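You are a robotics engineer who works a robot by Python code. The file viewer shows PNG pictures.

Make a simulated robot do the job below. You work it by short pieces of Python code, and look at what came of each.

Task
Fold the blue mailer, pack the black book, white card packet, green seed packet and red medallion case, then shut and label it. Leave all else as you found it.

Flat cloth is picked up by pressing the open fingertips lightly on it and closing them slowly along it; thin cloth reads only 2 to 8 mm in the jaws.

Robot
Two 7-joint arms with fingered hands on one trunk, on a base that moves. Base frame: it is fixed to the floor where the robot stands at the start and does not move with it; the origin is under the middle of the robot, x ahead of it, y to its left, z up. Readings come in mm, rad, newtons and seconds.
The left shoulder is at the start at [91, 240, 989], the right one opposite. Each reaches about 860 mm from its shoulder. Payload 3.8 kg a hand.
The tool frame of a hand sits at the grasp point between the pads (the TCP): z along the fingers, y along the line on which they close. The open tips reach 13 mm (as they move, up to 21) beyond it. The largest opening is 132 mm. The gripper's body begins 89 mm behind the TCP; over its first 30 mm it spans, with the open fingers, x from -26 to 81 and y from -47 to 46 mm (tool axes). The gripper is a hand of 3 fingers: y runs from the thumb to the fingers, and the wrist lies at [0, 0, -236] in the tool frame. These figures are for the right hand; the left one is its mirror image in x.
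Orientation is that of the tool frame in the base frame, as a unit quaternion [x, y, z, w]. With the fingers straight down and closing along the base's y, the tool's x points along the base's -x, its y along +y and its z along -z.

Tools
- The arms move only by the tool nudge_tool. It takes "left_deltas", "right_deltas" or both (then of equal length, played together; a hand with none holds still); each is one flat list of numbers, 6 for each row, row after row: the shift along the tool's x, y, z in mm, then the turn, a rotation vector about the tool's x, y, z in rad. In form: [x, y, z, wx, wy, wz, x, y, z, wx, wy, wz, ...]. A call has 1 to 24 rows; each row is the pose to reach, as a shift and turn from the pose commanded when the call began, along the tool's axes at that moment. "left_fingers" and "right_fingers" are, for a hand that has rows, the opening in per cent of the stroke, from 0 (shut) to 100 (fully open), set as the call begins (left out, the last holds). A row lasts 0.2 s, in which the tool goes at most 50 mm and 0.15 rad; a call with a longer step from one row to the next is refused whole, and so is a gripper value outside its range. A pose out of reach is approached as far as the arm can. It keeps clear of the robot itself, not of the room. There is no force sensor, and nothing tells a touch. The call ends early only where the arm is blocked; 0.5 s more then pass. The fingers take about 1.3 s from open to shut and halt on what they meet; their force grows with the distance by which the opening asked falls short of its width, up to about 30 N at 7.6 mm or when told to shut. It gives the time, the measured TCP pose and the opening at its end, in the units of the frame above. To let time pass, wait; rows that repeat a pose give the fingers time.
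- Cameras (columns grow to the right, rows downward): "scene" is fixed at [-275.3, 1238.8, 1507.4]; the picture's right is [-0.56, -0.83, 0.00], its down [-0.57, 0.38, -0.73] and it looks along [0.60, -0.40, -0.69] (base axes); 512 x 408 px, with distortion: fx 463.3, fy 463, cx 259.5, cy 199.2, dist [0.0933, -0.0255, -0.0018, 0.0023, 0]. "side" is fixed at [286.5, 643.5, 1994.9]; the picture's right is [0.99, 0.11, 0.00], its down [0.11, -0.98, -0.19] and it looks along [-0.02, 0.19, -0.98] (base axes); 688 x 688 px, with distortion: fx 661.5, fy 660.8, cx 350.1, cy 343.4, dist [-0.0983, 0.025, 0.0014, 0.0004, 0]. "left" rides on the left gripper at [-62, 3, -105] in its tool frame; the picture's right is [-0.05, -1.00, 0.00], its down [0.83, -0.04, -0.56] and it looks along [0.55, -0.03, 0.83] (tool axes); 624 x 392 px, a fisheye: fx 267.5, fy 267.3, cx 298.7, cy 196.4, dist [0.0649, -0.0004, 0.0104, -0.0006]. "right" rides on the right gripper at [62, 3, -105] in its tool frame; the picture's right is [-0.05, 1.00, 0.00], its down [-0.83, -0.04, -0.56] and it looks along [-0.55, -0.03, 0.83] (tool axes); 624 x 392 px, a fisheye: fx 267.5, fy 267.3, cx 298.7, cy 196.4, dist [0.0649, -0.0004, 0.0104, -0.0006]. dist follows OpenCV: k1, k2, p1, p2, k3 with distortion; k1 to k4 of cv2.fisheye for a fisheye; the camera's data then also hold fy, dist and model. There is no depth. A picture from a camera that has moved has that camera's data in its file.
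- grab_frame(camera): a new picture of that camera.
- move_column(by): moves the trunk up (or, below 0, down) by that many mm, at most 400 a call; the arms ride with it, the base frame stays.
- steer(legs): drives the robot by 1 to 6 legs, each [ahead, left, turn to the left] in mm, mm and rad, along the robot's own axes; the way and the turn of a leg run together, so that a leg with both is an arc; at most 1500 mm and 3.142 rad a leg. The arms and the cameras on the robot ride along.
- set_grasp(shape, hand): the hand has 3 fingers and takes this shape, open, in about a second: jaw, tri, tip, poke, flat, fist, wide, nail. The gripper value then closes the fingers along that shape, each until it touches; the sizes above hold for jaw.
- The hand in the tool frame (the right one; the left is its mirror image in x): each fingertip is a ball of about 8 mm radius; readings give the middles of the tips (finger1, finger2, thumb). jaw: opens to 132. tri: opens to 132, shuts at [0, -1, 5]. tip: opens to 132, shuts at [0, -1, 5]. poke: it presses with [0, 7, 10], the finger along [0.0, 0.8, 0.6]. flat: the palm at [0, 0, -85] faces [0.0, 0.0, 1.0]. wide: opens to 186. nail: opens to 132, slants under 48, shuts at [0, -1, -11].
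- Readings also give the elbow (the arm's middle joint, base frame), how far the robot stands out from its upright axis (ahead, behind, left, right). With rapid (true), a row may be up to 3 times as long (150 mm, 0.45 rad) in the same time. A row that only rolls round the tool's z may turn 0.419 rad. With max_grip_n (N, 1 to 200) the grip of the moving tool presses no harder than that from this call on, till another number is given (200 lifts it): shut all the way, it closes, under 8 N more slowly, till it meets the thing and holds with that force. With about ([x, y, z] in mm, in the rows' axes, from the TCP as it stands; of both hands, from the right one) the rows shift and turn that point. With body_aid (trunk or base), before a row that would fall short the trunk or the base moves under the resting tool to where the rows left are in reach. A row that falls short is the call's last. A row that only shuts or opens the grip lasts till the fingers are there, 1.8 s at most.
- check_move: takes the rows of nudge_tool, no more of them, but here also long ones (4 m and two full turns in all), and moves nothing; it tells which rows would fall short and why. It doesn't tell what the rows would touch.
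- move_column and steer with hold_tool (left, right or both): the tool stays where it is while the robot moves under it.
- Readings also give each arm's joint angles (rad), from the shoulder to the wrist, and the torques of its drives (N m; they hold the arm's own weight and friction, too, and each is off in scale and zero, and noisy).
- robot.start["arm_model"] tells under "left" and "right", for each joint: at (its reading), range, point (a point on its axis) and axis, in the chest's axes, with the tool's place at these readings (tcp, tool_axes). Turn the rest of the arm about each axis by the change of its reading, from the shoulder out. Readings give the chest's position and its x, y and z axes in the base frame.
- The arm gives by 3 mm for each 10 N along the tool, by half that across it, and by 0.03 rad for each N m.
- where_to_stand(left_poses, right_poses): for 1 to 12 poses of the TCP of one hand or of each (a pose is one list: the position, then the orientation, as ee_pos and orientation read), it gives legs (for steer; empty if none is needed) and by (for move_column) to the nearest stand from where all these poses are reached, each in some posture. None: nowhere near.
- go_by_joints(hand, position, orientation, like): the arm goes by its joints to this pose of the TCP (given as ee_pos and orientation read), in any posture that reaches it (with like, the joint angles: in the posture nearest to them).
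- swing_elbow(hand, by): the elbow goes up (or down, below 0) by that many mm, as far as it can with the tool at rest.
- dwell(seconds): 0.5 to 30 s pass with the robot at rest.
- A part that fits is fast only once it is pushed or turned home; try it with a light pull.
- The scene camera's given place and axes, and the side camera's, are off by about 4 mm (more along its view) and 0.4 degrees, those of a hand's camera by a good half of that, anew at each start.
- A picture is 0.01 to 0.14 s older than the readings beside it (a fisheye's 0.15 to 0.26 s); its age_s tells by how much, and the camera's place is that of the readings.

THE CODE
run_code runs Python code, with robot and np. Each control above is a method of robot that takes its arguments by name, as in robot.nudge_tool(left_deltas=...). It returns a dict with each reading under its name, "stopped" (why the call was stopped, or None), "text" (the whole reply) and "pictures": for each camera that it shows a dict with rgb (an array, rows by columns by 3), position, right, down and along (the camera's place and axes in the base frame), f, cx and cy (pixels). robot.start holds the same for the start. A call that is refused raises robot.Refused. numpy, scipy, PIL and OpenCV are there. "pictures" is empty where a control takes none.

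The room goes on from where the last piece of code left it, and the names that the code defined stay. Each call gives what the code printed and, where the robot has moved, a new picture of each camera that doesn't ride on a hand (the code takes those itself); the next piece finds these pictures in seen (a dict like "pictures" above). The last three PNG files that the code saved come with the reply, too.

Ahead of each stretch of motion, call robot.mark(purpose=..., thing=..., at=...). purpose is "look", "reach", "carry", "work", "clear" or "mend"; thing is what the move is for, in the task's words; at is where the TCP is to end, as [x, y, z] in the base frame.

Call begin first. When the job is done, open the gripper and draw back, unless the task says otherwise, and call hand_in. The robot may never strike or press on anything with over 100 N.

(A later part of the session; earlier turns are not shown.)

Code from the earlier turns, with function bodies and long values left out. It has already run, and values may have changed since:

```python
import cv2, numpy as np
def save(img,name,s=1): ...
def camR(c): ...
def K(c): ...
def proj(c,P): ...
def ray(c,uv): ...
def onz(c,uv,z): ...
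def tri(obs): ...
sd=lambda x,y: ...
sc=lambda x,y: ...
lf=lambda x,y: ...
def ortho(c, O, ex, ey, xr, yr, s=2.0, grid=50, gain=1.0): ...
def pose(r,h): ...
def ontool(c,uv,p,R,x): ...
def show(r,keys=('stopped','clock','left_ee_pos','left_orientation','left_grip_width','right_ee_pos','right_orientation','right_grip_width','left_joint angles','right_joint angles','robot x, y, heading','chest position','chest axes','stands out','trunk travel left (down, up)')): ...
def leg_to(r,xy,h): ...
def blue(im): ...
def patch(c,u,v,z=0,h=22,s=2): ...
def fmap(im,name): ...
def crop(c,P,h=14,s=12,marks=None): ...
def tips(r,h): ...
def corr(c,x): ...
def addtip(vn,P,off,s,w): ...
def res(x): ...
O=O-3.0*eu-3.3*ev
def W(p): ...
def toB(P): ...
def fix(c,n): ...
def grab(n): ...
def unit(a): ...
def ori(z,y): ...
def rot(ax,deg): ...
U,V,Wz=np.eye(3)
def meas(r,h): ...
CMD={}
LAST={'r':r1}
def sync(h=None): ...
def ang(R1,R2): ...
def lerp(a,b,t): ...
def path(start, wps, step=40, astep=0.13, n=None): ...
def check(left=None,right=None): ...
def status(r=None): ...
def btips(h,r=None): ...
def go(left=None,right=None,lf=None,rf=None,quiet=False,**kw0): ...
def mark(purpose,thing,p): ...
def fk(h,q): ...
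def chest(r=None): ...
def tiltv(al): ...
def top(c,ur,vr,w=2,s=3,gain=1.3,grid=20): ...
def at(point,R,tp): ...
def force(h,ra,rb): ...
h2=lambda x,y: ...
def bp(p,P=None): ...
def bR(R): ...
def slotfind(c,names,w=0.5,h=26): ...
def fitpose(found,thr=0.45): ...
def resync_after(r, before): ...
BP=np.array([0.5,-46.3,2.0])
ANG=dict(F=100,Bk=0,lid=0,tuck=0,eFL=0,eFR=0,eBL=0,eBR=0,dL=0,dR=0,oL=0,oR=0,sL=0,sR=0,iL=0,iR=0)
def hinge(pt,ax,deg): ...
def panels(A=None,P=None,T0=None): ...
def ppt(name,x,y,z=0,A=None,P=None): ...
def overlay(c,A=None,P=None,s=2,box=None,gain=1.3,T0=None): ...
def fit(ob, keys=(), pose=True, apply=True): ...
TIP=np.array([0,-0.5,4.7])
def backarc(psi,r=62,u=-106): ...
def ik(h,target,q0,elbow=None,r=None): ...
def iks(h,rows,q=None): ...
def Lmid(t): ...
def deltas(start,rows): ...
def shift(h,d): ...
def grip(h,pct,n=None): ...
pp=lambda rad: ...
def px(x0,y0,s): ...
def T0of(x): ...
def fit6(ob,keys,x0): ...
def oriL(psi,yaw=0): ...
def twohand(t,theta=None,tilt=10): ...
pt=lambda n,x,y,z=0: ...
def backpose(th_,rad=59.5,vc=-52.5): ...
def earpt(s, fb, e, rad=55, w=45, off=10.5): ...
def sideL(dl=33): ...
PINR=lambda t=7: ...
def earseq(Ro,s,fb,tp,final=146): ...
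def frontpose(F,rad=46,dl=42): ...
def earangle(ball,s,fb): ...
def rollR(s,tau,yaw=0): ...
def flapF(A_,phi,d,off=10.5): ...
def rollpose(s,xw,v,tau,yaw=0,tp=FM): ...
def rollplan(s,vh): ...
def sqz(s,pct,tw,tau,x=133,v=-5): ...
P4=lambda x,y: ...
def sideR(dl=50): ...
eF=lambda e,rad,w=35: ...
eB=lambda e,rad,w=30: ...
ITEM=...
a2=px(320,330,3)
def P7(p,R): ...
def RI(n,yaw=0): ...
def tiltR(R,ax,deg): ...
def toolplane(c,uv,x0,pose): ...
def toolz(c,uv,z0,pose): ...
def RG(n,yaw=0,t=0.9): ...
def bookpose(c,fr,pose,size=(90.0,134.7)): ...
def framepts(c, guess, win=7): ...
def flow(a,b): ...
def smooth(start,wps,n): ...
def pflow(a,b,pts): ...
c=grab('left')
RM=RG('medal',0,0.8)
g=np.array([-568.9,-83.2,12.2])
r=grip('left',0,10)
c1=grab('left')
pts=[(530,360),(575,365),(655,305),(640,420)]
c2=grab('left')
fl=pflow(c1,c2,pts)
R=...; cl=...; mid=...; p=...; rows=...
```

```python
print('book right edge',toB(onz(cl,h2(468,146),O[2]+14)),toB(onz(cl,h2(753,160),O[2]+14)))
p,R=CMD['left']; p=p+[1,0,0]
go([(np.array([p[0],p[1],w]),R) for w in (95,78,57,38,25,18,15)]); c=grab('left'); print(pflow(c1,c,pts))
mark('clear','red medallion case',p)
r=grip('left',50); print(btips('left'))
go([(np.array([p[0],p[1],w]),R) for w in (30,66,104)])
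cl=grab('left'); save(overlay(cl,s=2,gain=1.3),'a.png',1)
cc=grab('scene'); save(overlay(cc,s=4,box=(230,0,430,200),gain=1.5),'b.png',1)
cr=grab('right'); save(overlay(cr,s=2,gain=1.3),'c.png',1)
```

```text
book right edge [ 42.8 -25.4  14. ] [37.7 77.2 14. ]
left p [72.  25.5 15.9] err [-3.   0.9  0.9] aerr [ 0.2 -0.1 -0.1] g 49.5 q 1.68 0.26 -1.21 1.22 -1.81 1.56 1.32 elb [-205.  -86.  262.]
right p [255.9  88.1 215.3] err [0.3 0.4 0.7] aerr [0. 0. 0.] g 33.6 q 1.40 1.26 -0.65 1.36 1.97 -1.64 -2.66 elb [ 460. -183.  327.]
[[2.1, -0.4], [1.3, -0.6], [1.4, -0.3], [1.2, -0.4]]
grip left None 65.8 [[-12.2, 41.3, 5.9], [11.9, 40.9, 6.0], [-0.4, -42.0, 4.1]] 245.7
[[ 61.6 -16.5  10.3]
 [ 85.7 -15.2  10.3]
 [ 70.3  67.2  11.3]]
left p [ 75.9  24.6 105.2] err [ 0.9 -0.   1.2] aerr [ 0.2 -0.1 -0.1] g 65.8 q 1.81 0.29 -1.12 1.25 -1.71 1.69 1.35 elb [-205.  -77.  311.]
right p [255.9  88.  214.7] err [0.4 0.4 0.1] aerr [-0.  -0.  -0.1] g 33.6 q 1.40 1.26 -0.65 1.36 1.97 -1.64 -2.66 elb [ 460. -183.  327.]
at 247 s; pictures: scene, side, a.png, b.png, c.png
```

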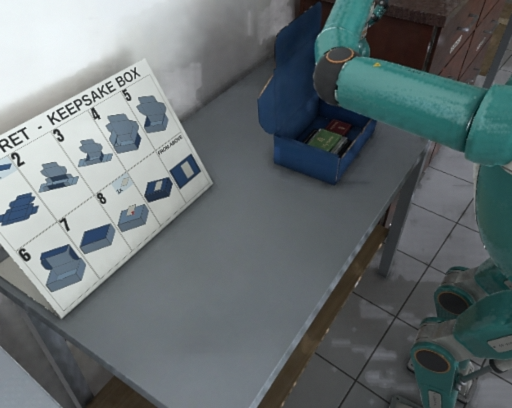

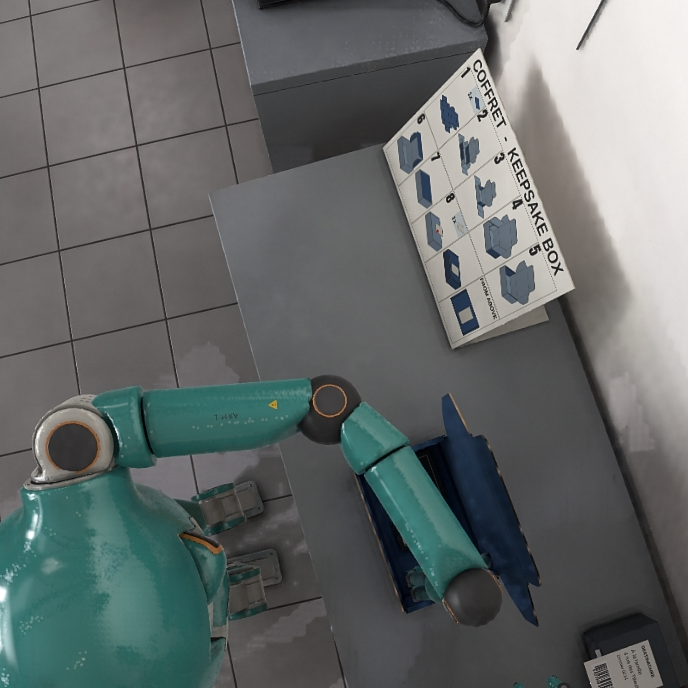

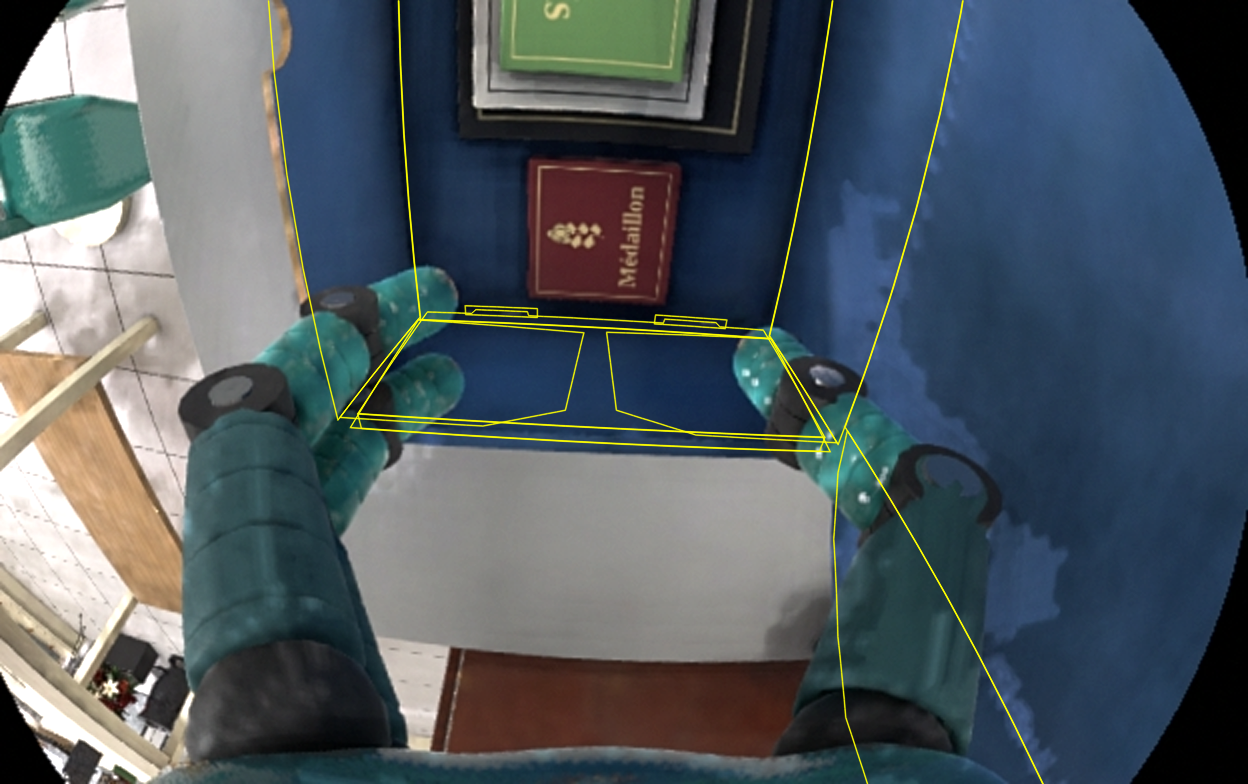

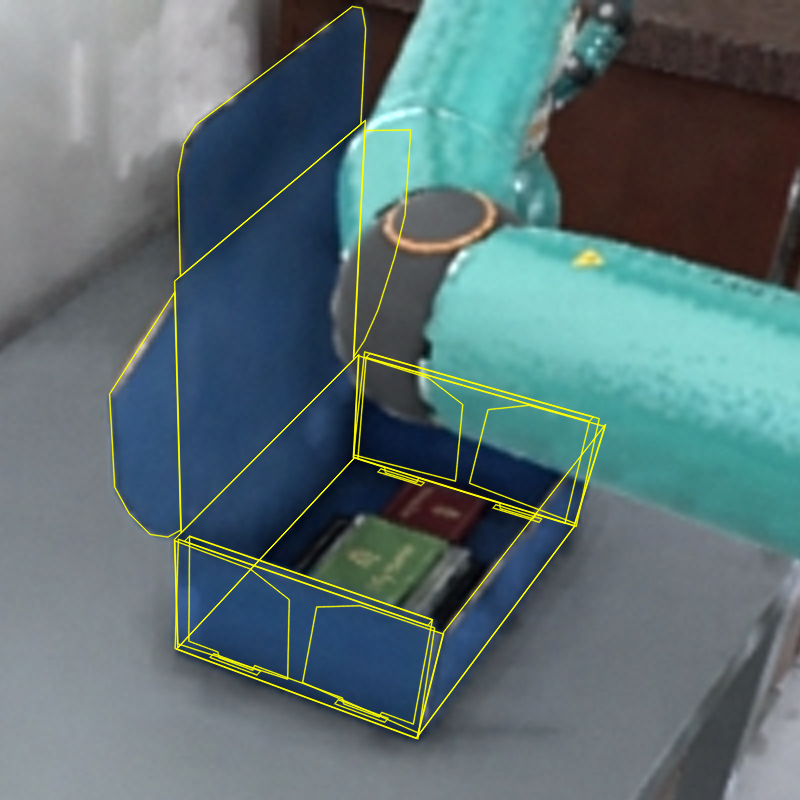

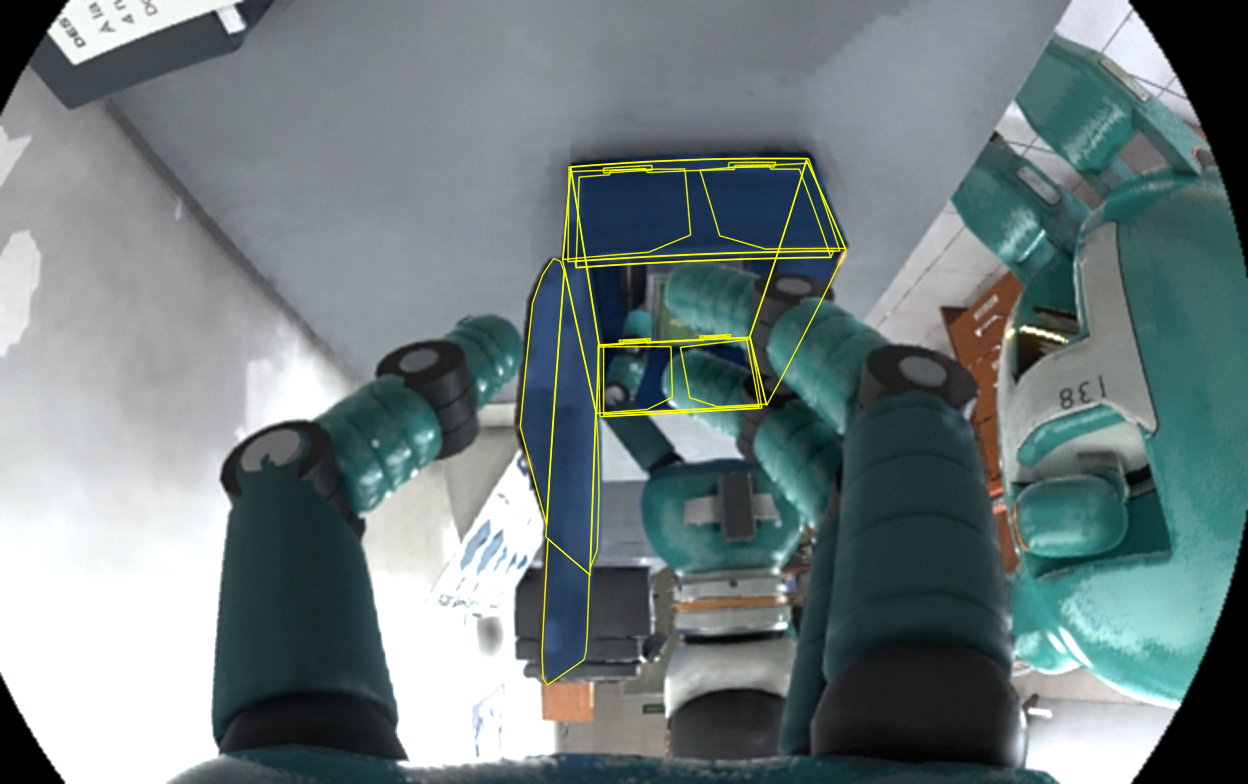

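```python
def onpanel(n,pt,zl,yl,back=0,tp=None,**a):
    A=dict(ANG); A.update(a); T=panels(A)[n][0]; R=T[:3,:3]@ori(zl,yl)
    p,_=at((T@[pt[0],pt[1],pt[2] if len(pt)>2 else 0,1])[:3],R,TIP if tp is None else tp)
    return p-back*R[:,2],R
cd=lambda x:np.cos(np.radians(x)); sd=lambda x:np.sin(np.radians(x))
TK=lambda th,back=0,**a: onpanel('tuck',(-92,359),(cd(25),-sd(25),0),(0,0,1),back,tuck=th,**a)
DS=lambda s,th,lid=0,back=0,**a: onpanel('dL' if s<0 else 'dR',(s*165,157+106),(-s*cd(50),-sd(50),0),(0,0,1),back,lid=lid,**{('dL' if s<0 else 'dR'):th},**a)
print(ANG,BP)
L=[TK(0,45),TK(0),TK(45),TK(92),TK(45,40),DS(-1,0,back=40),DS(-1,0),DS(-1,33),DS(-1,66),DS(-1,99),DS(-1,99,22),DS(-1,99,44)]
Rr=[DS(1,0,back=40)]*6+[DS(1,0),DS(1,33),DS(1,66),DS(1,99),DS(1,99,22),DS(1,99,44)]
iks('left',L); iks('right',Rr[5:])
check(L,Rr)
pr,Rq=meas(LAST['r'],'right')
def onu(c,uv,u0):
    o=toB(c['position']); d=toB(c['position']+np.ravel(ray(c,uv))*100)-o; return o+d*(u0-o[0])/d[0]
for q in [(1000,430),(1005,350),(1040,270),(1090,205),(1012,560),(1020,680)]: print(q,np.round(onu(cr,h2(*q),-30)))
print([np.round(p-236*R[:,2]) for p,R in (L[-1],Rr[-1])])
```

```text
{'F': np.float64(85.64383269925877), 'Bk': np.float64(86.86456299625239), 'lid': 0, 'tuck': 0, 'eFL': 90, 'eFR': 90, 'eBL': 90, 'eBR': 90, 'dL': 0, 'dR': 0, 'oL': 90, 'oR': 90, 'sL': 90, 'sR': 90, 'iL': 90, 'iR': 90} [ 0.  22.8  2.2]
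left [-141.  113.  301.] 1.33 0.91 -0.31 1.35 -1.09 1.45 0.74 err 0.0 elbow [-441. -139.  258.]
left [-100.  113.  282.] 1.35 0.91 -0.46 1.40 -1.06 1.31 0.73 err 0.0 elbow [-436. -135.  261.]
left [-98.  78. 269.] 1.05 1.05 -0.36 1.91 -1.31 0.84 0.31 err 0.0 elbow [-494. -200.  225.]
left [-98.  62. 233.] 0.70 0.89 -0.26 2.04 -1.39 0.51 -0.63 err 0.0 elbow [-486. -265.  136.]
left [-134.   65.  281.] 1.02 1.24 -0.39 1.93 -1.09 0.77 0.19 err 0.0 elbow [-528. -228.  264.]
left [-197.  106.  218.] 1.49 1.13 -0.77 1.37 -1.10 1.47 0.65 err 0.0 elbow [-472. -152.  321.]
left [-171.  105.  187.] 1.48 1.10 -0.83 1.41 -1.12 1.38 0.67 err 0.0 elbow [-466. -147.  311.]
left [-161.   76.  189.] 1.37 1.28 -0.79 1.95 -1.52 1.08 1.59 err 0.0 elbow [-510. -192.  322.]
left [-136.   57.  190.] 1.44 1.11 -0.81 2.21 -2.05 1.43 2.57 err 0.0 elbow [-472. -154.  307.]
left [-105.   54.  190.] 1.48 0.69 -0.77 2.09 -2.36 2.01 3.00 err 14.8 elbow [-362.  -99.  255.]
left [-104.   15.  164.] 1.26 0.69 -0.87 2.39 -2.86 2.01 3.00 err 31.2 elbow [-379. -132.  190.]
left [-103.  -11.  125.] 1.27 0.74 -0.96 2.48 -2.86 2.01 3.00 err 105.2 elbow [-394. -133.  201.]
right [190. 120. 218.] 1.47 1.04 -0.61 1.16 1.94 -1.69 -2.65 err 0.0 elbow [ 410. -140.  306.]
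right [165. 118. 187.] 1.40 0.98 -0.58 1.23 1.88 -1.63 -2.61 err 0.0 elbow [ 404. -139.  281.]
right [157.  88. 189.] 1.16 1.17 -0.46 1.82 1.63 -1.30 -1.79 err 0.0 elbow [ 463. -198.  270.]
right [133.  67. 190.] 1.22 1.12 -0.53 2.17 1.14 -1.45 -0.86 err 0.0 elbow [ 449. -183.  267.]
right [103.  62. 190.] 1.46 0.84 -0.77 2.15 0.85 -1.94 -0.17 err 0.0 elbow [ 360. -114.  270.]
right [104.  23. 164.] 1.29 0.85 -1.00 2.48 0.25 -1.96 0.00 err 0.0 elbow [ 377. -140.  221.]
right [105.  -3. 125.] 1.01 0.80 -1.30 2.45 -0.61 -1.86 0.01 err 0.0 elbow [ 386. -196.  142.]
left hand would fall short: row 10, 11, 12 (row 10: joint 6, 7 at its end (1 is at the shoulder); short by 4.0 mm and 0.07 rad; another posture of the arm reaches the last pose; with body_aid the robot looks for a place from which the rows are in reach)
left fingertips at the last pose, as now bent (base frame): [[372.0, 619.0, 919.0], [374.0, 623.0, 942.0], [328.0, 690.0, 922.0]]
right fingertips at the last pose, as now bent (base frame): [[430.0, 489.0, 917.0], [434.0, 488.0, 941.0], [447.0, 442.0, 924.0]]
(1000, 430) [ -30. -259.  147.]
(1005, 350) [ -30. -295.   68.]
(1040, 270) [ -30. -391.  -30.]
(1090, 205) [ -30. -545. -142.]
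(1012, 560) [ -30. -239.  260.]
(1020, 680) [ -30. -229.  357.]
[array([ -70., -241.,  164.]), array([  90., -235.,  164.])]
at 247 s; pictures: scene, side
```

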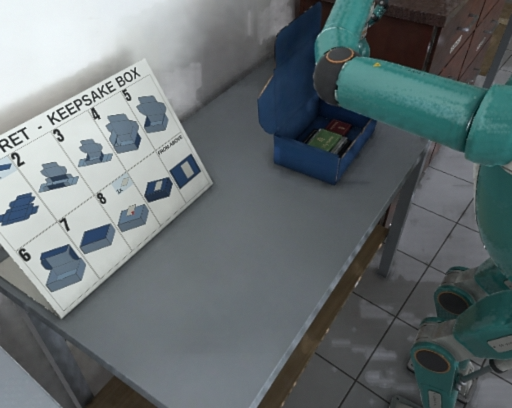

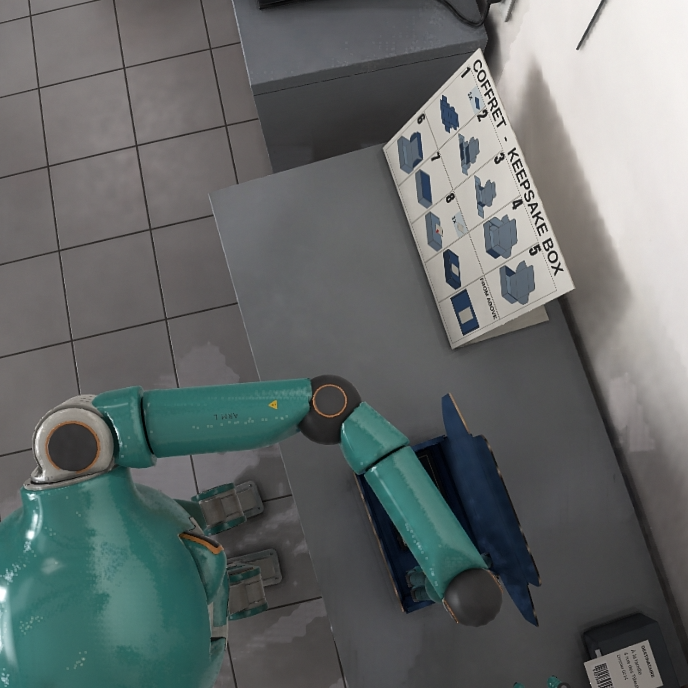

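```python
XA=np.array([1.,0,0])
def DS(s,th,lid=0,back=0,psi=None,dl=58,d=53,sv=106,**a):
    n='dL' if s<0 else 'dR'
    A=dict(ANG); A.update(a); A.update({n:th,'lid':lid}); T=panels(A)[n][0]
    psi=np.interp(th,[30,100],[0,38]) if psi is None else psi
    R=T[:3,:3]@ori((-s*cd(dl),-sd(dl),0),(0,0,1))@rot(XA,-psi)
    p,_=at((T@[s*(113+d),157+sv,0,1])[:3],R,TIP); return p-back*R[:,2],R
L=[DS(-1,0,back=40),DS(-1,0),DS(-1,33),DS(-1,66),DS(-1,100),DS(-1,100,22),DS(-1,100,44),DS(-1,100,44,back=40)]
Rr=[DS(1,0,back=40),DS(1,0),DS(1,33),DS(1,66),DS(1,100),DS(1,100,22),DS(1,100,44),DS(1,100,44,back=40)]
iks('left',[TK(0,45)]+L); iks('right',Rr)
check([TK(0,45),TK(92)]+L,[Rr[0]]*2+Rr)
print([np.round(p-236*R[:,2]) for p,R in (L[-2],Rr[-2],L[-1],Rr[-1])])
```

```text
left [-141.  113.  301.] 1.33 0.91 -0.31 1.35 -1.09 1.45 0.74 err 0.0 elbow [-441. -139.  258.]
left [-193.  106.  222.] 1.51 1.02 -0.65 1.36 -1.30 1.65 0.76 err 0.0 elbow [-448. -134.  313.]
left [-172.  105.  188.] 1.49 1.02 -0.75 1.41 -1.29 1.53 0.76 err 0.0 elbow [-447. -134.  306.]
left [-161.   76.  189.] 1.43 1.18 -0.76 1.85 -1.51 1.30 1.59 err 0.0 elbow [-488. -167.  316.]
left [-138.   57.  190.] 1.39 1.21 -0.75 1.99 -1.58 1.19 2.18 err 0.0 elbow [-496. -176.  313.]
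left [-107.   53.  190.] 1.24 1.12 -0.64 2.19 -1.98 1.15 2.89 err 0.0 elbow [-491. -179.  269.]
left [-106.   15.  164.] 0.84 1.00 -0.54 2.49 -2.64 1.14 2.88 err 0.0 elbow [-495. -238.  173.]
left [-105.  -11.  125.] 0.18 0.28 -0.26 2.46 -2.86 0.80 1.84 err 0.0 elbow [-345. -437.   10.]
left [-125.  -45.  131.] -0.00 -0.17 -0.01 2.51 -2.45 0.99 1.15 err 11.8 elbow [-210. -499.   15.]
right [186. 121. 222.] 1.55 1.02 -0.68 1.18 1.86 -1.73 -2.60 err 0.0 elbow [ 400. -131.  323.]
right [165. 118. 188.] 1.47 0.98 -0.65 1.25 1.81 -1.68 -2.56 err 0.0 elbow [ 396. -131.  297.]
right [157.  88. 189.] 1.30 1.14 -0.56 1.74 1.64 -1.44 -1.78 err 0.0 elbow [ 447. -175.  289.]
right [135.  67. 190.] 1.23 1.17 -0.52 1.89 1.62 -1.33 -1.20 err 0.0 elbow [ 458. -190.  280.]
right [105.  61. 190.] 1.08 1.16 -0.46 2.12 1.33 -1.14 -0.54 err 0.0 elbow [ 466. -208.  252.]
right [106.  23. 164.] 0.68 1.15 -0.36 2.42 0.75 -0.89 -0.47 err 0.0 elbow [ 489. -283.  197.]
right [107.  -3. 125.] 0.27 0.91 -0.35 2.42 0.14 -0.52 -0.63 err 0.0 elbow [ 463. -386.  111.]
right [130. -35. 131.] 0.12 1.00 -0.27 2.51 0.10 -0.46 -0.56 err 0.0 elbow [ 485. -424.  137.]
left hand would fall short: row 10 (row 10: joint 4 at its end (1 is at the shoulder); short by 19.0 mm and 0.0 rad; the last pose is in reach with the trunk moved by 50.0 mm; with body_aid the robot looks for a place from which the rows are in reach)
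left fingertips at the last pose, as now bent (base frame): [[306.0, 617.0, 932.0], [311.0, 623.0, 955.0], [314.0, 700.0, 921.0]]
right fingertips at the last pose, as now bent (base frame): [[395.0, 446.0, 928.0], [402.0, 446.0, 951.0], [437.0, 418.0, 926.0]]
[array([-223., -211.,  164.]), array([ 240., -194.,  164.]), array([-243., -245.,  171.]), array([ 263., -226.,  171.])]
at 247 s; pictures: scene, side
```

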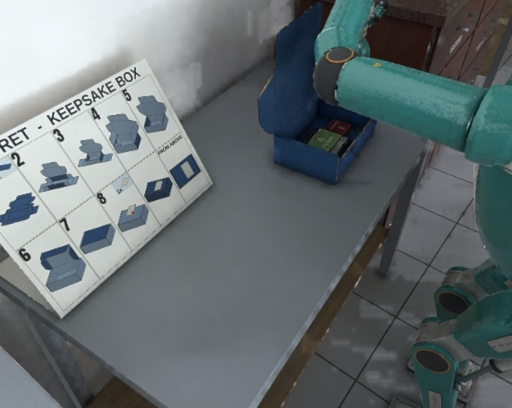

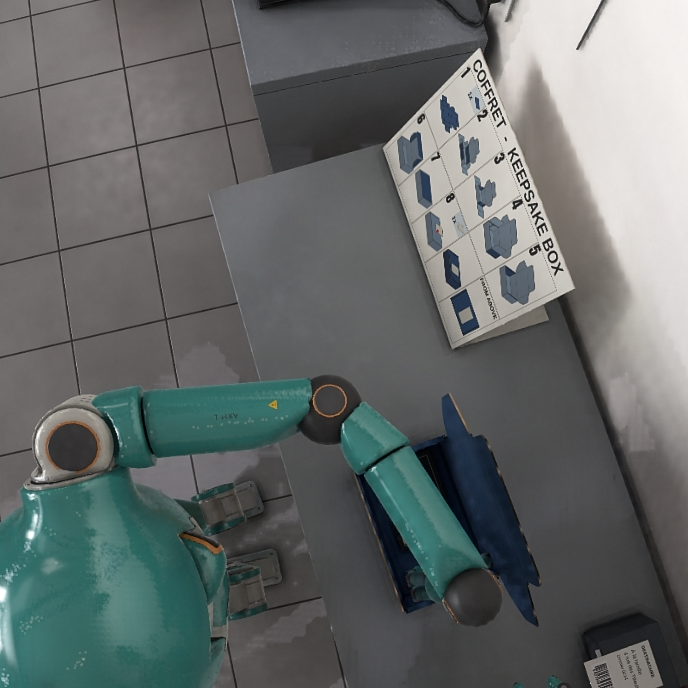

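```python
mark('reach','blue mailer: front tuck flap',TK(0)[0])
r=robot.move_column(by=50,hold_tool='right'); LAST['r']=r; print(r['stopped'],r['trunk travel left (down, up)'],toB(r['chest position']),r['chest axes']); sync(); status()
q=r['left_joint angles']; print('shoulder',toB(chest(r)[0]+0) if False else '', np.round(chest(r)[0]+chest(r)[1]@fk('left',q)[2][1]))
iks('left',[TK(0,45),TK(92),TK(45,30)]+L); iks('right',Rr)
check([TK(0,45),TK(92)]+L,[Rr[0]]*2+Rr)
STOP=lambda u,w=50,t=0:(bp([u,79+3+10+2,w]),bR(rot(V,-t)@ori([0,0,-1],[1,0,0])))
iks('left',[STOP(-30),STOP(-50),STOP(-50,t=12)],q=[1.7,0.4,-1.2,1.0,-1.7,1.5,2.5])
```

```text
None [-480.0, 2.0] [ -21.8 -476.5  379.9] [[0.913, 0.3861, -0.1319], [-0.3895, 0.921, 0.0001], [0.1215, 0.0513, 0.9913]]
left p [ 75.   25.2 153.8] err [0. 0. 0.] aerr [0. 0. 0.] g 65.8 q 1.72 0.20 -1.28 1.02 -1.57 1.57 1.19 elb [-186. -120.  393.]
right p [255.9  88.9 213. ] err [0. 0. 0.] aerr [0. 0. 0.] g 33.6 q 1.24 1.08 -0.78 1.16 1.91 -1.58 -2.80 elb [ 434. -202.  364.]
shoulder  [-258. -434.  397.]
left [-141.  113.  301.] 1.20 0.85 -0.56 1.14 -0.98 1.38 0.50 err 0.0 elbow [-431. -168.  322.]
left [-98.  62. 233.] 0.52 0.67 -0.28 1.82 -1.31 0.64 -0.92 err 0.0 elbow [-442. -300.  152.]
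left [-125.   68.  278.] 0.86 1.03 -0.51 1.76 -1.13 0.79 0.03 err 0.0 elbow [-501. -246.  280.]
left [-193.  106.  222.] 1.39 0.93 -0.93 1.16 -1.22 1.49 0.57 err 0.0 elbow [-432. -160.  375.]
left [-172.  105.  188.] 1.38 0.90 -1.00 1.19 -1.21 1.40 0.58 err 0.0 elbow [-426. -158.  365.]
left [-161.   76.  189.] 1.32 1.09 -1.03 1.69 -1.49 1.11 1.46 err 0.0 elbow [-476. -194.  375.]
left [-138.   57.  190.] 1.27 1.12 -1.01 1.84 -1.58 1.01 2.07 err 0.0 elbow [-486. -204.  369.]
left [-107.   53.  190.] 1.06 1.04 -0.83 2.04 -2.04 0.98 2.81 err 0.0 elbow [-484. -214.  312.]
left [-106.   15.  164.] 0.61 0.90 -0.66 2.30 -2.72 0.96 2.78 err 0.0 elbow [-485. -287.  202.]
left [-105.  -11.  125.] 0.04 0.35 -0.36 2.23 -2.86 0.58 1.88 err 0.0 elbow [-365. -457.   69.]
left [-125.  -45.  131.] -0.09 0.36 -0.31 2.34 -2.77 0.59 1.78 err 0.0 elbow [-370. -499.   74.]
right [186. 121. 222.] 1.38 0.85 -0.78 0.94 1.81 -1.67 -2.77 err 0.0 elbow [ 370. -151.  365.]
right [165. 118. 188.] 1.31 0.80 -0.74 0.99 1.75 -1.62 -2.74 err 0.0 elbow [ 365. -152.  339.]
right [157.  88. 189.] 1.11 0.99 -0.66 1.57 1.57 -1.37 -1.90 err 0.0 elbow [ 428. -201.  319.]
right [135.  67. 190.] 1.03 1.02 -0.63 1.73 1.54 -1.26 -1.32 err 0.0 elbow [ 442. -217.  308.]
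right [105.  61. 190.] 0.88 1.00 -0.57 1.96 1.25 -1.07 -0.67 err 0.0 elbow [ 449. -240.  275.]
right [106.  23. 164.] 0.51 1.00 -0.52 2.24 0.70 -0.78 -0.61 err 0.0 elbow [ 471. -319.  218.]
right [107.  -3. 125.] 0.15 0.80 -0.47 2.19 0.17 -0.37 -0.76 err 0.0 elbow [ 440. -416.  141.]
right [130. -35. 131.] 0.03 0.89 -0.43 2.29 0.12 -0.33 -0.68 err 0.0 elbow [ 463. -449.  162.]
every row is in reach
left fingertips at the last pose, as now bent (base frame): [[305.0, 616.0, 932.0], [310.0, 622.0, 955.0], [312.0, 699.0, 921.0]]
right fingertips at the last pose, as now bent (base frame): [[393.0, 445.0, 930.0], [401.0, 445.0, 952.0], [435.0, 418.0, 928.0]]
left [-34. 116.  50.] 1.54 0.24 -1.31 0.69 -1.66 1.41 2.36 err 0.0 elbow [-213. -119.  336.]
left [-54. 115.  50.] 1.54 0.32 -1.36 0.79 -1.62 1.39 2.38 err 0.0 elbow [-237. -115.  340.]
left [-54. 115.  50.] 1.48 0.46 -1.32 0.94 -1.51 1.25 2.35 err 0.0 elbow [-287. -117.  334.]
at 248 s; pictures: scene, side
```

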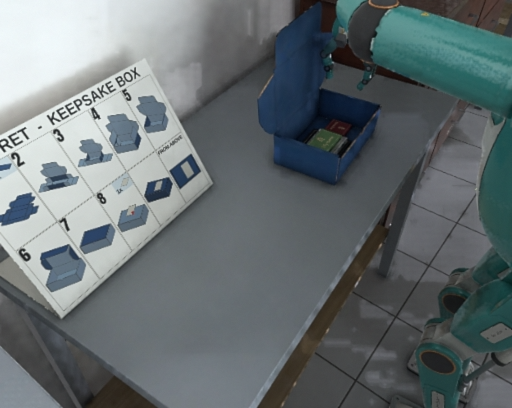

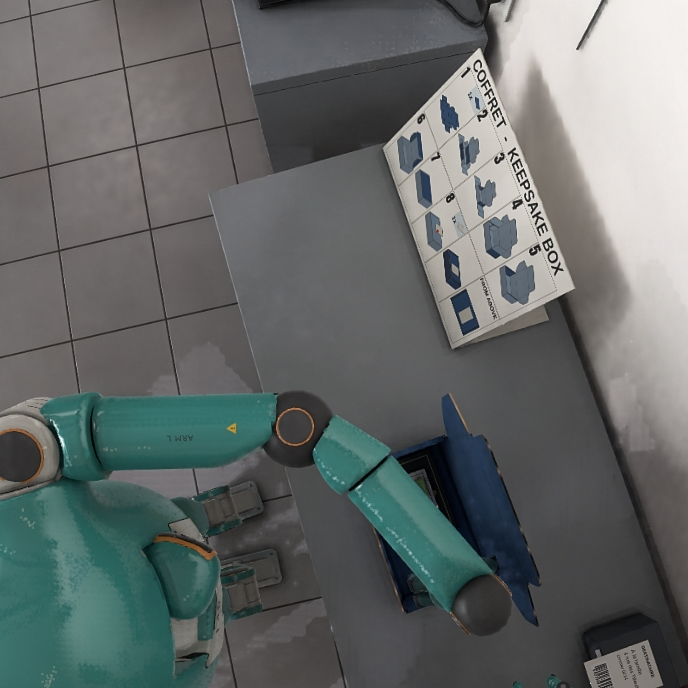

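```python
c0=CMD['left']; t0=TK(0,42); mid=lambda t: lerp(c0,t0,t)[1]
lrows=smooth(c0,[(np.array([-30,14,205.]),mid(.3)),(np.array([-140,38,280.]),mid(.75)),(np.array([-158,92,304.]),mid(.97)),t0],13)
rrows=smooth(CMD['right'],[(np.array([225,118,226.]),DS(1,0)[1]),DS(1,0,back=40)],6)
for p,R in lrows: print(np.round(p),'thumb',np.round(p+R@[0,-35,4]),'wrist',np.round(p-236*R[:,2]))
print(max(np.linalg.norm(a[0]-b[0]) for a,b in zip(lrows,lrows[1:])),max(ang(a[1],b[1]) for a,b in zip(lrows,lrows[1:])))
go(lrows,rrows,lf=28,rf=28)
cl=grab('left'); cr=grab('right'); cs=grab('side')
save(overlay(cl,s=2,gain=1.2),'a.png',1); save(overlay(cr,s=2,gain=1.2),'b.png',1)
save(overlay(cs,s=3,box=(320,330,680,688),gain=1.5),'c.png',1)
```

```text
[ 69.  25. 157.] thumb [ 68.  59. 152.] wrist [ 65.  28. 393.]
[ 51.  23. 165.] thumb [ 50.  58. 161.] wrist [ 33.  26. 401.]
[ 22.  20. 180.] thumb [ 22.  54. 175.] wrist [-18.  22. 412.]
[-11.  16. 196.] thumb [-11.  51. 191.] wrist [-76.  19. 423.]
[-42.  17. 213.] thumb [-42.  52. 208.] wrist [-132.   19.  431.]
[-68.  22. 231.] thumb [-67.  57. 226.] wrist [-184.   24.  436.]
[-94.  28. 249.] thumb [-93.  63. 244.] wrist [-235.   29.  438.]
[-120.   34.  267.] thumb [-119.   69.  262.] wrist [-283.   34.  438.]
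[-141.   46.  283.] thumb [-140.   81.  279.] wrist [-324.   45.  432.]
[-151.   71.  295.] thumb [-149.  106.  291.] wrist [-350.   70.  421.]
[-152.   94.  301.] thumb [-149.  129.  298.] wrist [-362.   91.  407.]
[-142.  108.  300.] thumb [-140.  143.  297.] wrist [-356.  105.  402.]
[-138.  113.  299.] thumb [-135.  148.  296.] wrist [-352.  110.  399.]
37.123904907705295 0.12380503689194879
left p [-140.   111.3  298.4] err [-2.2 -1.3 -0.9] aerr [-0.1  0.2  0.3] g 36.8 q 1.22 0.87 -0.63 1.15 -0.93 1.34 0.49 elb [-438. -170.  331.]
right p [185.4 121.  224.1] err [-0.7  0.5  2.5] aerr [0.2 0.  0. ] g 37.5 q 1.40 0.86 -0.82 0.93 1.85 -1.65 -2.79 elb [ 372. -152.  372.]
at 251 s; pictures: scene, side, a.png, b.png, c.png
```

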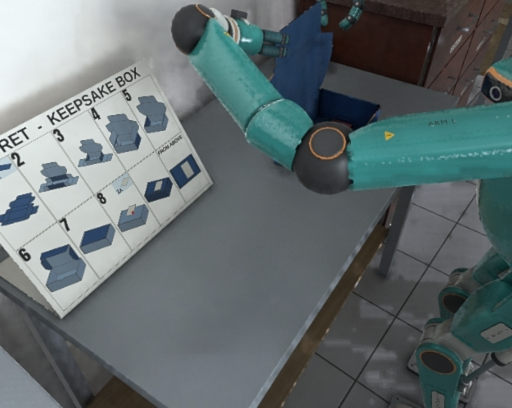

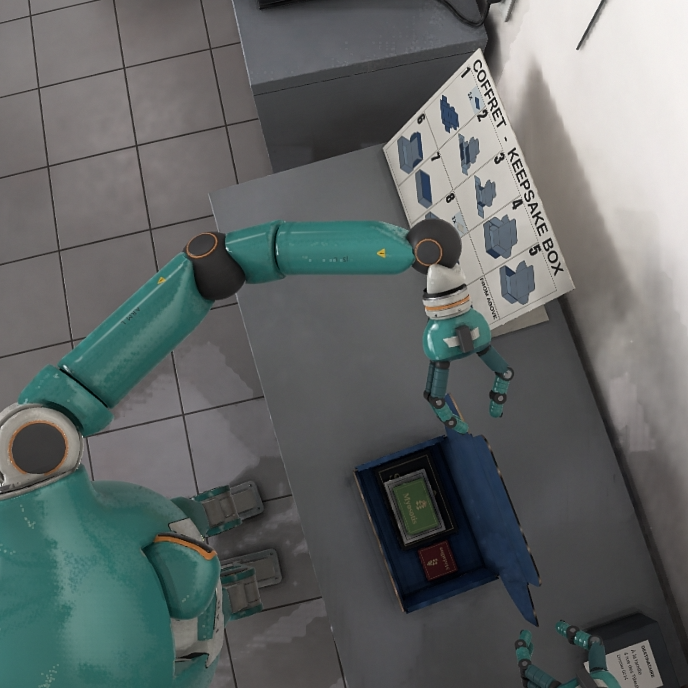

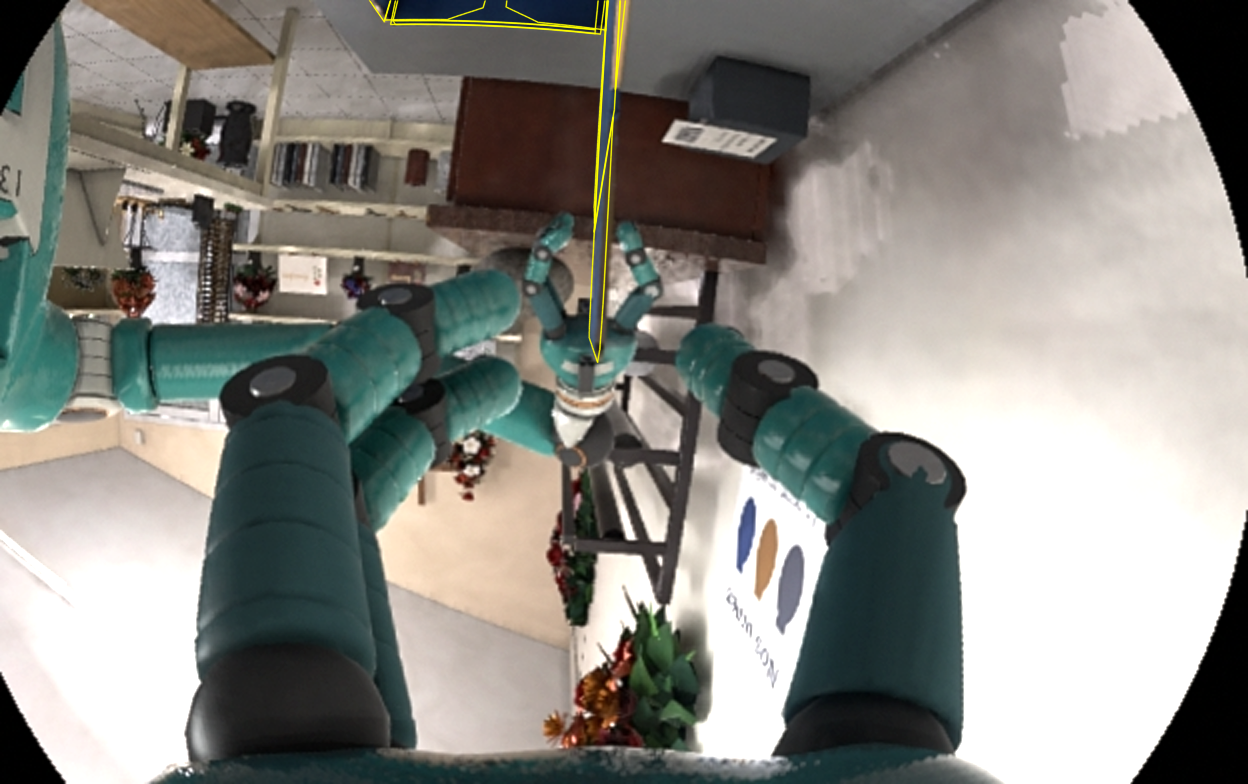

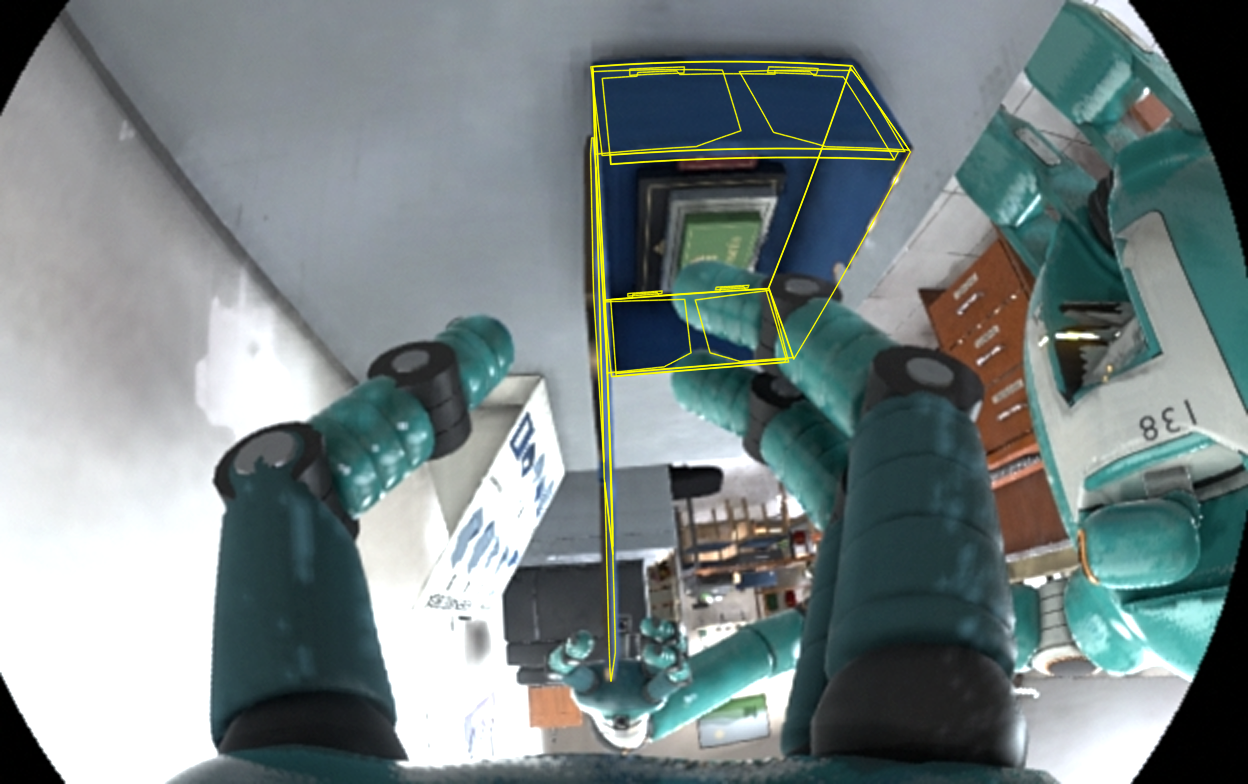

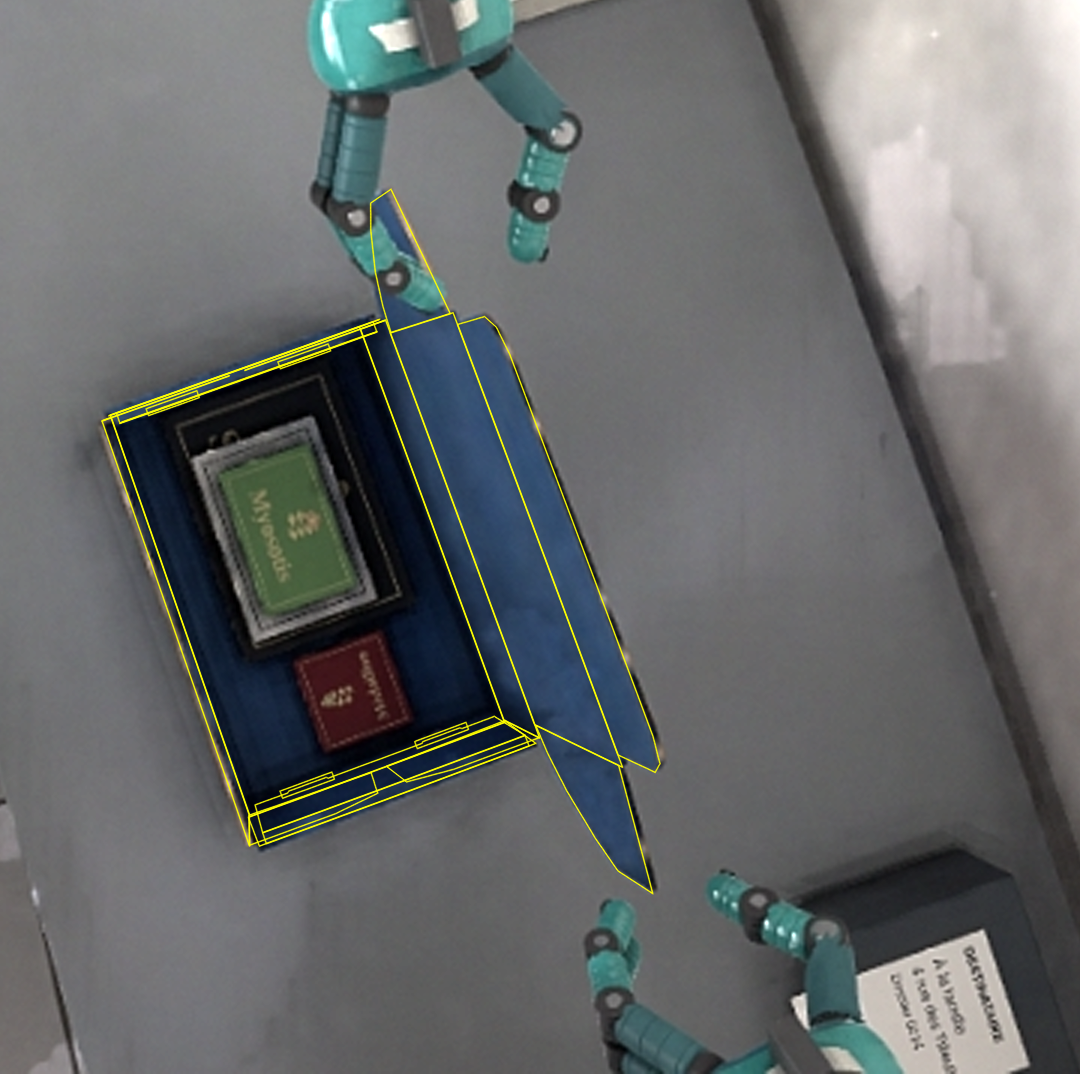

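```python
go([TK(0,22),TK(0,5),TK(0)],quiet=True)
r=grip('left',0,28); status()
mark('work','blue mailer: front tuck flap',TK(100)[0])
go([TK(t) for t in (4,11,19,27,35,43,51)]); print(LAST['r']['left_fingertips'])
ANG['tuck']=51
cr=grab('right'); cs=grab('side'); cc=grab('scene')
save(overlay(cr,s=2,gain=1.2),'b.png',1)
save(overlay(cs,s=3,box=(320,330,680,688),gain=1.5),'c.png',1)
```

```text
grip left None 0.0 [[-11.5, 7.8, 5.2], [11.0, 6.5, 4.9], [-0.3, -8.4, 3.3]] 254.2
left p [-102.   112.8  281.2] err [-2.3 -0.2 -0.4] aerr [-0.1  0.1  0.4] g 0.0 q 1.22 0.82 -0.66 1.18 -0.96 1.26 0.51 elb [-421. -163.  320.]
right p [185.5 120.9 224. ] err [-0.6  0.4  2.4] aerr [0.2 0.  0. ] g 37.5 q 1.40 0.86 -0.82 0.93 1.85 -1.65 -2.79 elb [ 372. -154.  370.]
left p [-99.5  72.5 270.1] err [-1.3 -1.8  5. ] aerr [ 0.1 -0.3  0.3] g 0.0 q 0.84 0.95 -0.50 1.78 -1.27 0.73 0.02 elb [-485. -240.  256.]
right p [185.  121.9 223.2] err [-1.1  1.4  1.6] aerr [ 0.1 -0.   0. ] g 37.5 q 1.40 0.86 -0.82 0.93 1.85 -1.65 -2.79 elb [ 372. -154.  370.]
[[-12.0, 8.7, 4.6], [11.9, 4.1, 3.7], [0.5, -8.6, 3.7]]
at 256 s; pictures: scene, side, b.png, c.png
```

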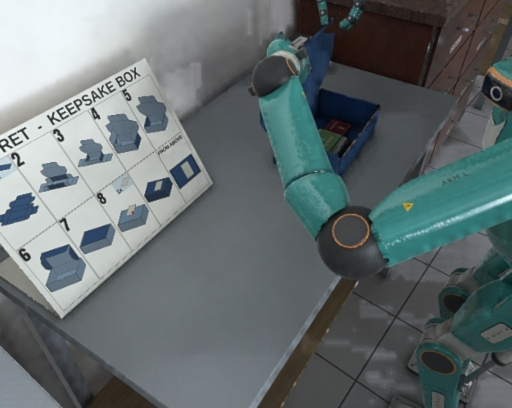

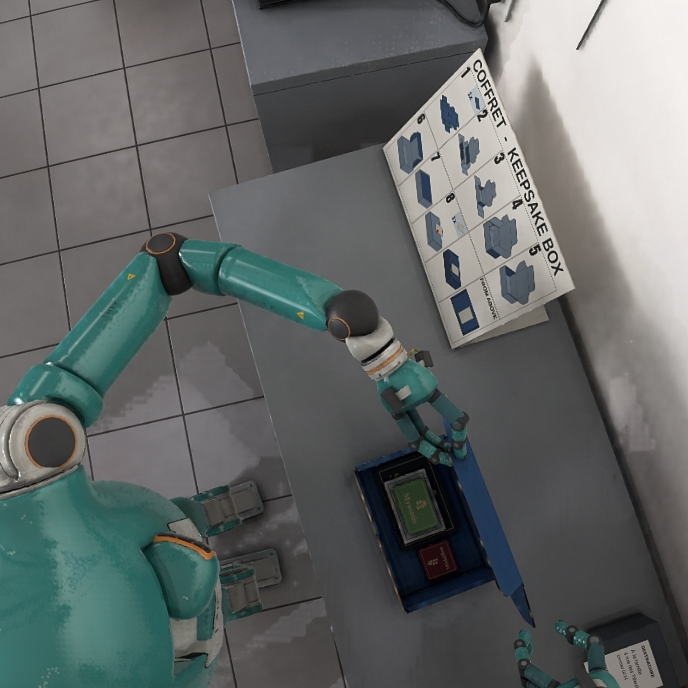

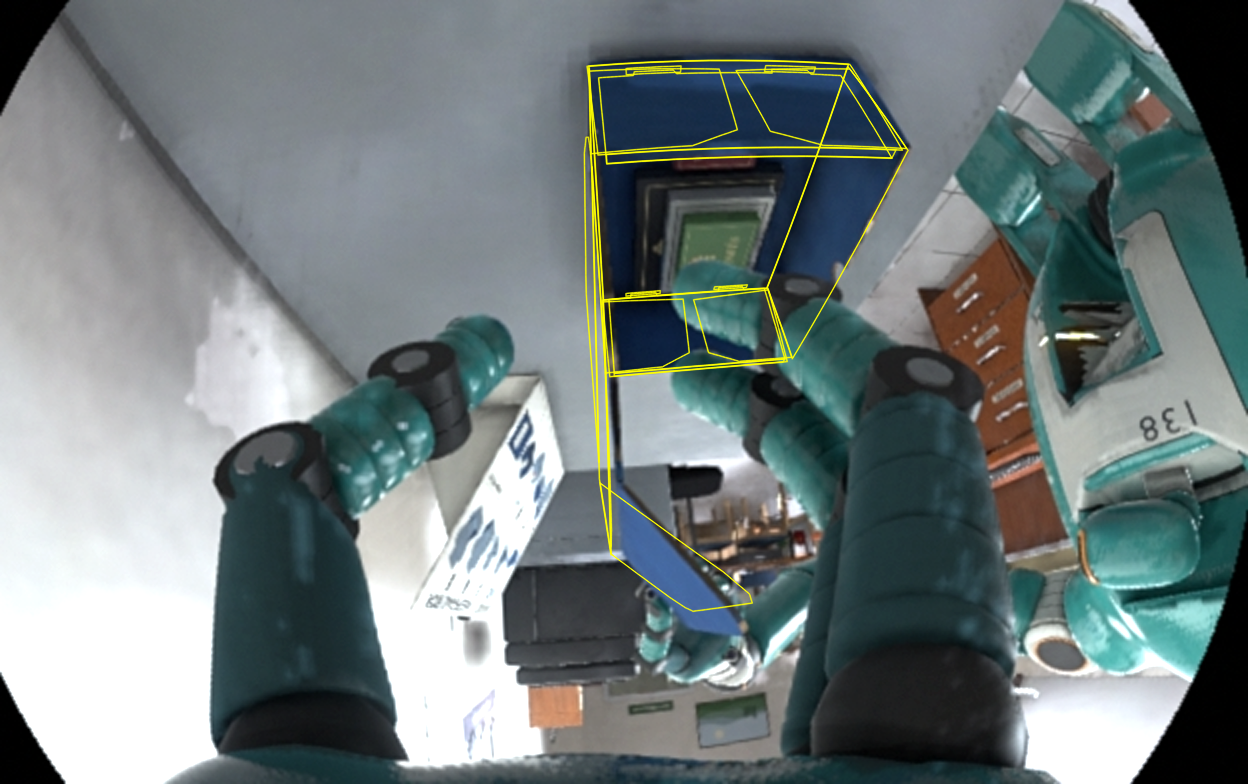

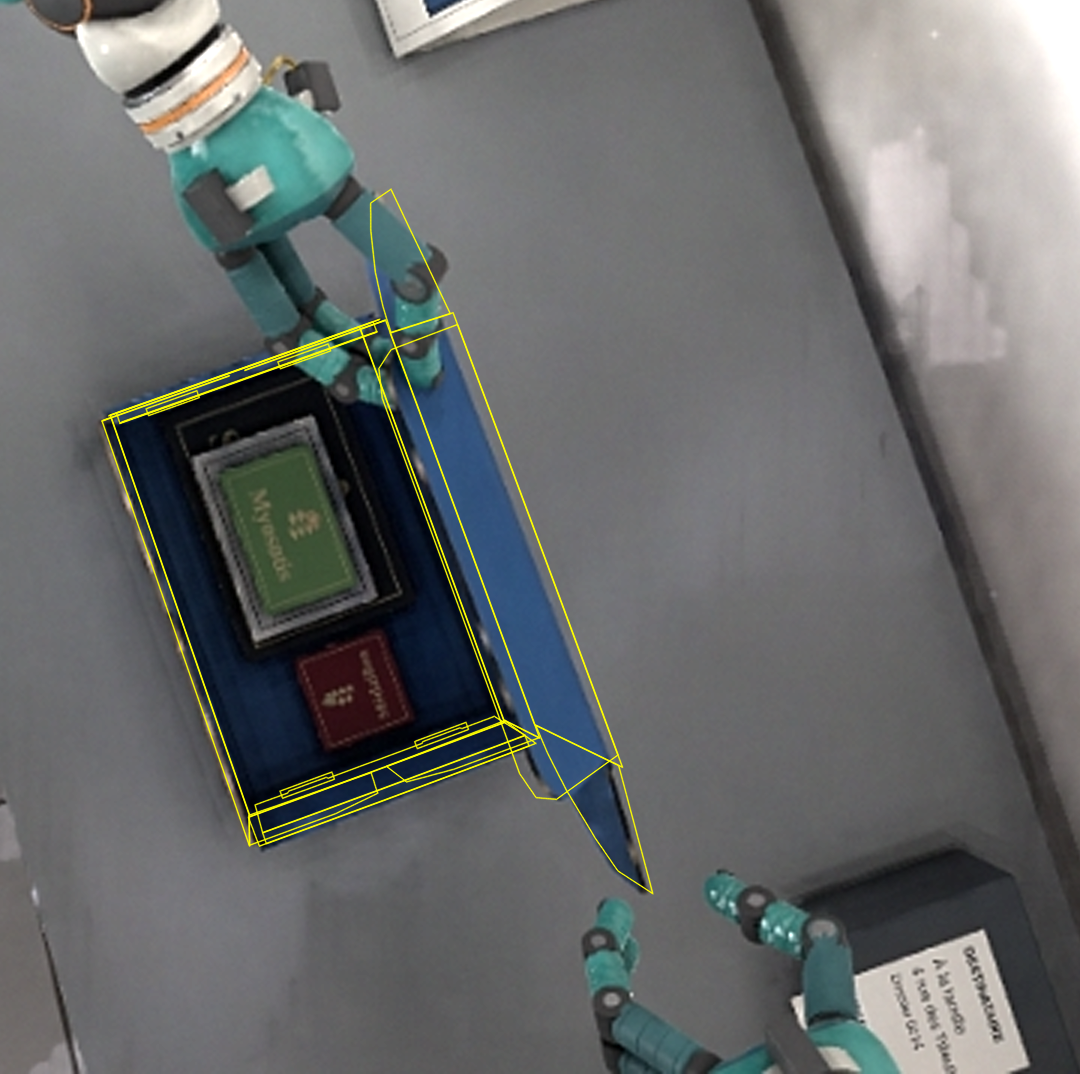

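```python
fit([(cr,h2(620,481),'lid',113,312),(cr,h2(740,633),'tuck',88,384),(cs,a2(550,797),'tuck',101,379),(cs,a2(611,765),'lid',113,312)],('lid','tuck'),pose=False,apply=False)
go([TK(t) for t in (59,67,75,83,91,99,104)]); print(LAST['r']['left_fingertips'])
ANG['tuck']=95
cr=grab('right'); cs=grab('side'); cc=grab('scene')
save(overlay(cr,s=2,gain=1.2),'b.png',1)
save(overlay(cs,s=3,box=(320,330,680,688),gain=1.5),'c.png',1)
```

```text
pose [ 0.  22.8  2.2] {'lid': 2.2, 'tuck': 36.3} res mm [-1.5 -1.3  0.2 -0.3  0.4  0.1 -0.3  3.2]
left p [-98.5  61.3 226. ] err [-0.7 -1.6  3.1] aerr [ 0.3 -0.2  0.2] g 0.0 q 0.47 0.58 -0.23 1.77 -1.20 0.67 -1.30 elb [-421. -312.  131.]
right p [185.6 120.8 224. ] err [-0.6  0.3  2.4] aerr [0.2 0.  0. ] g 37.5 q 1.40 0.86 -0.82 0.93 1.85 -1.65 -2.78 elb [ 370. -152.  373.]
[[-11.8, 6.8, 4.5], [12.8, 4.4, 5.1], [0.6, -7.7, 3.5]]
at 258 s; pictures: scene, side, b.png, c.png
```

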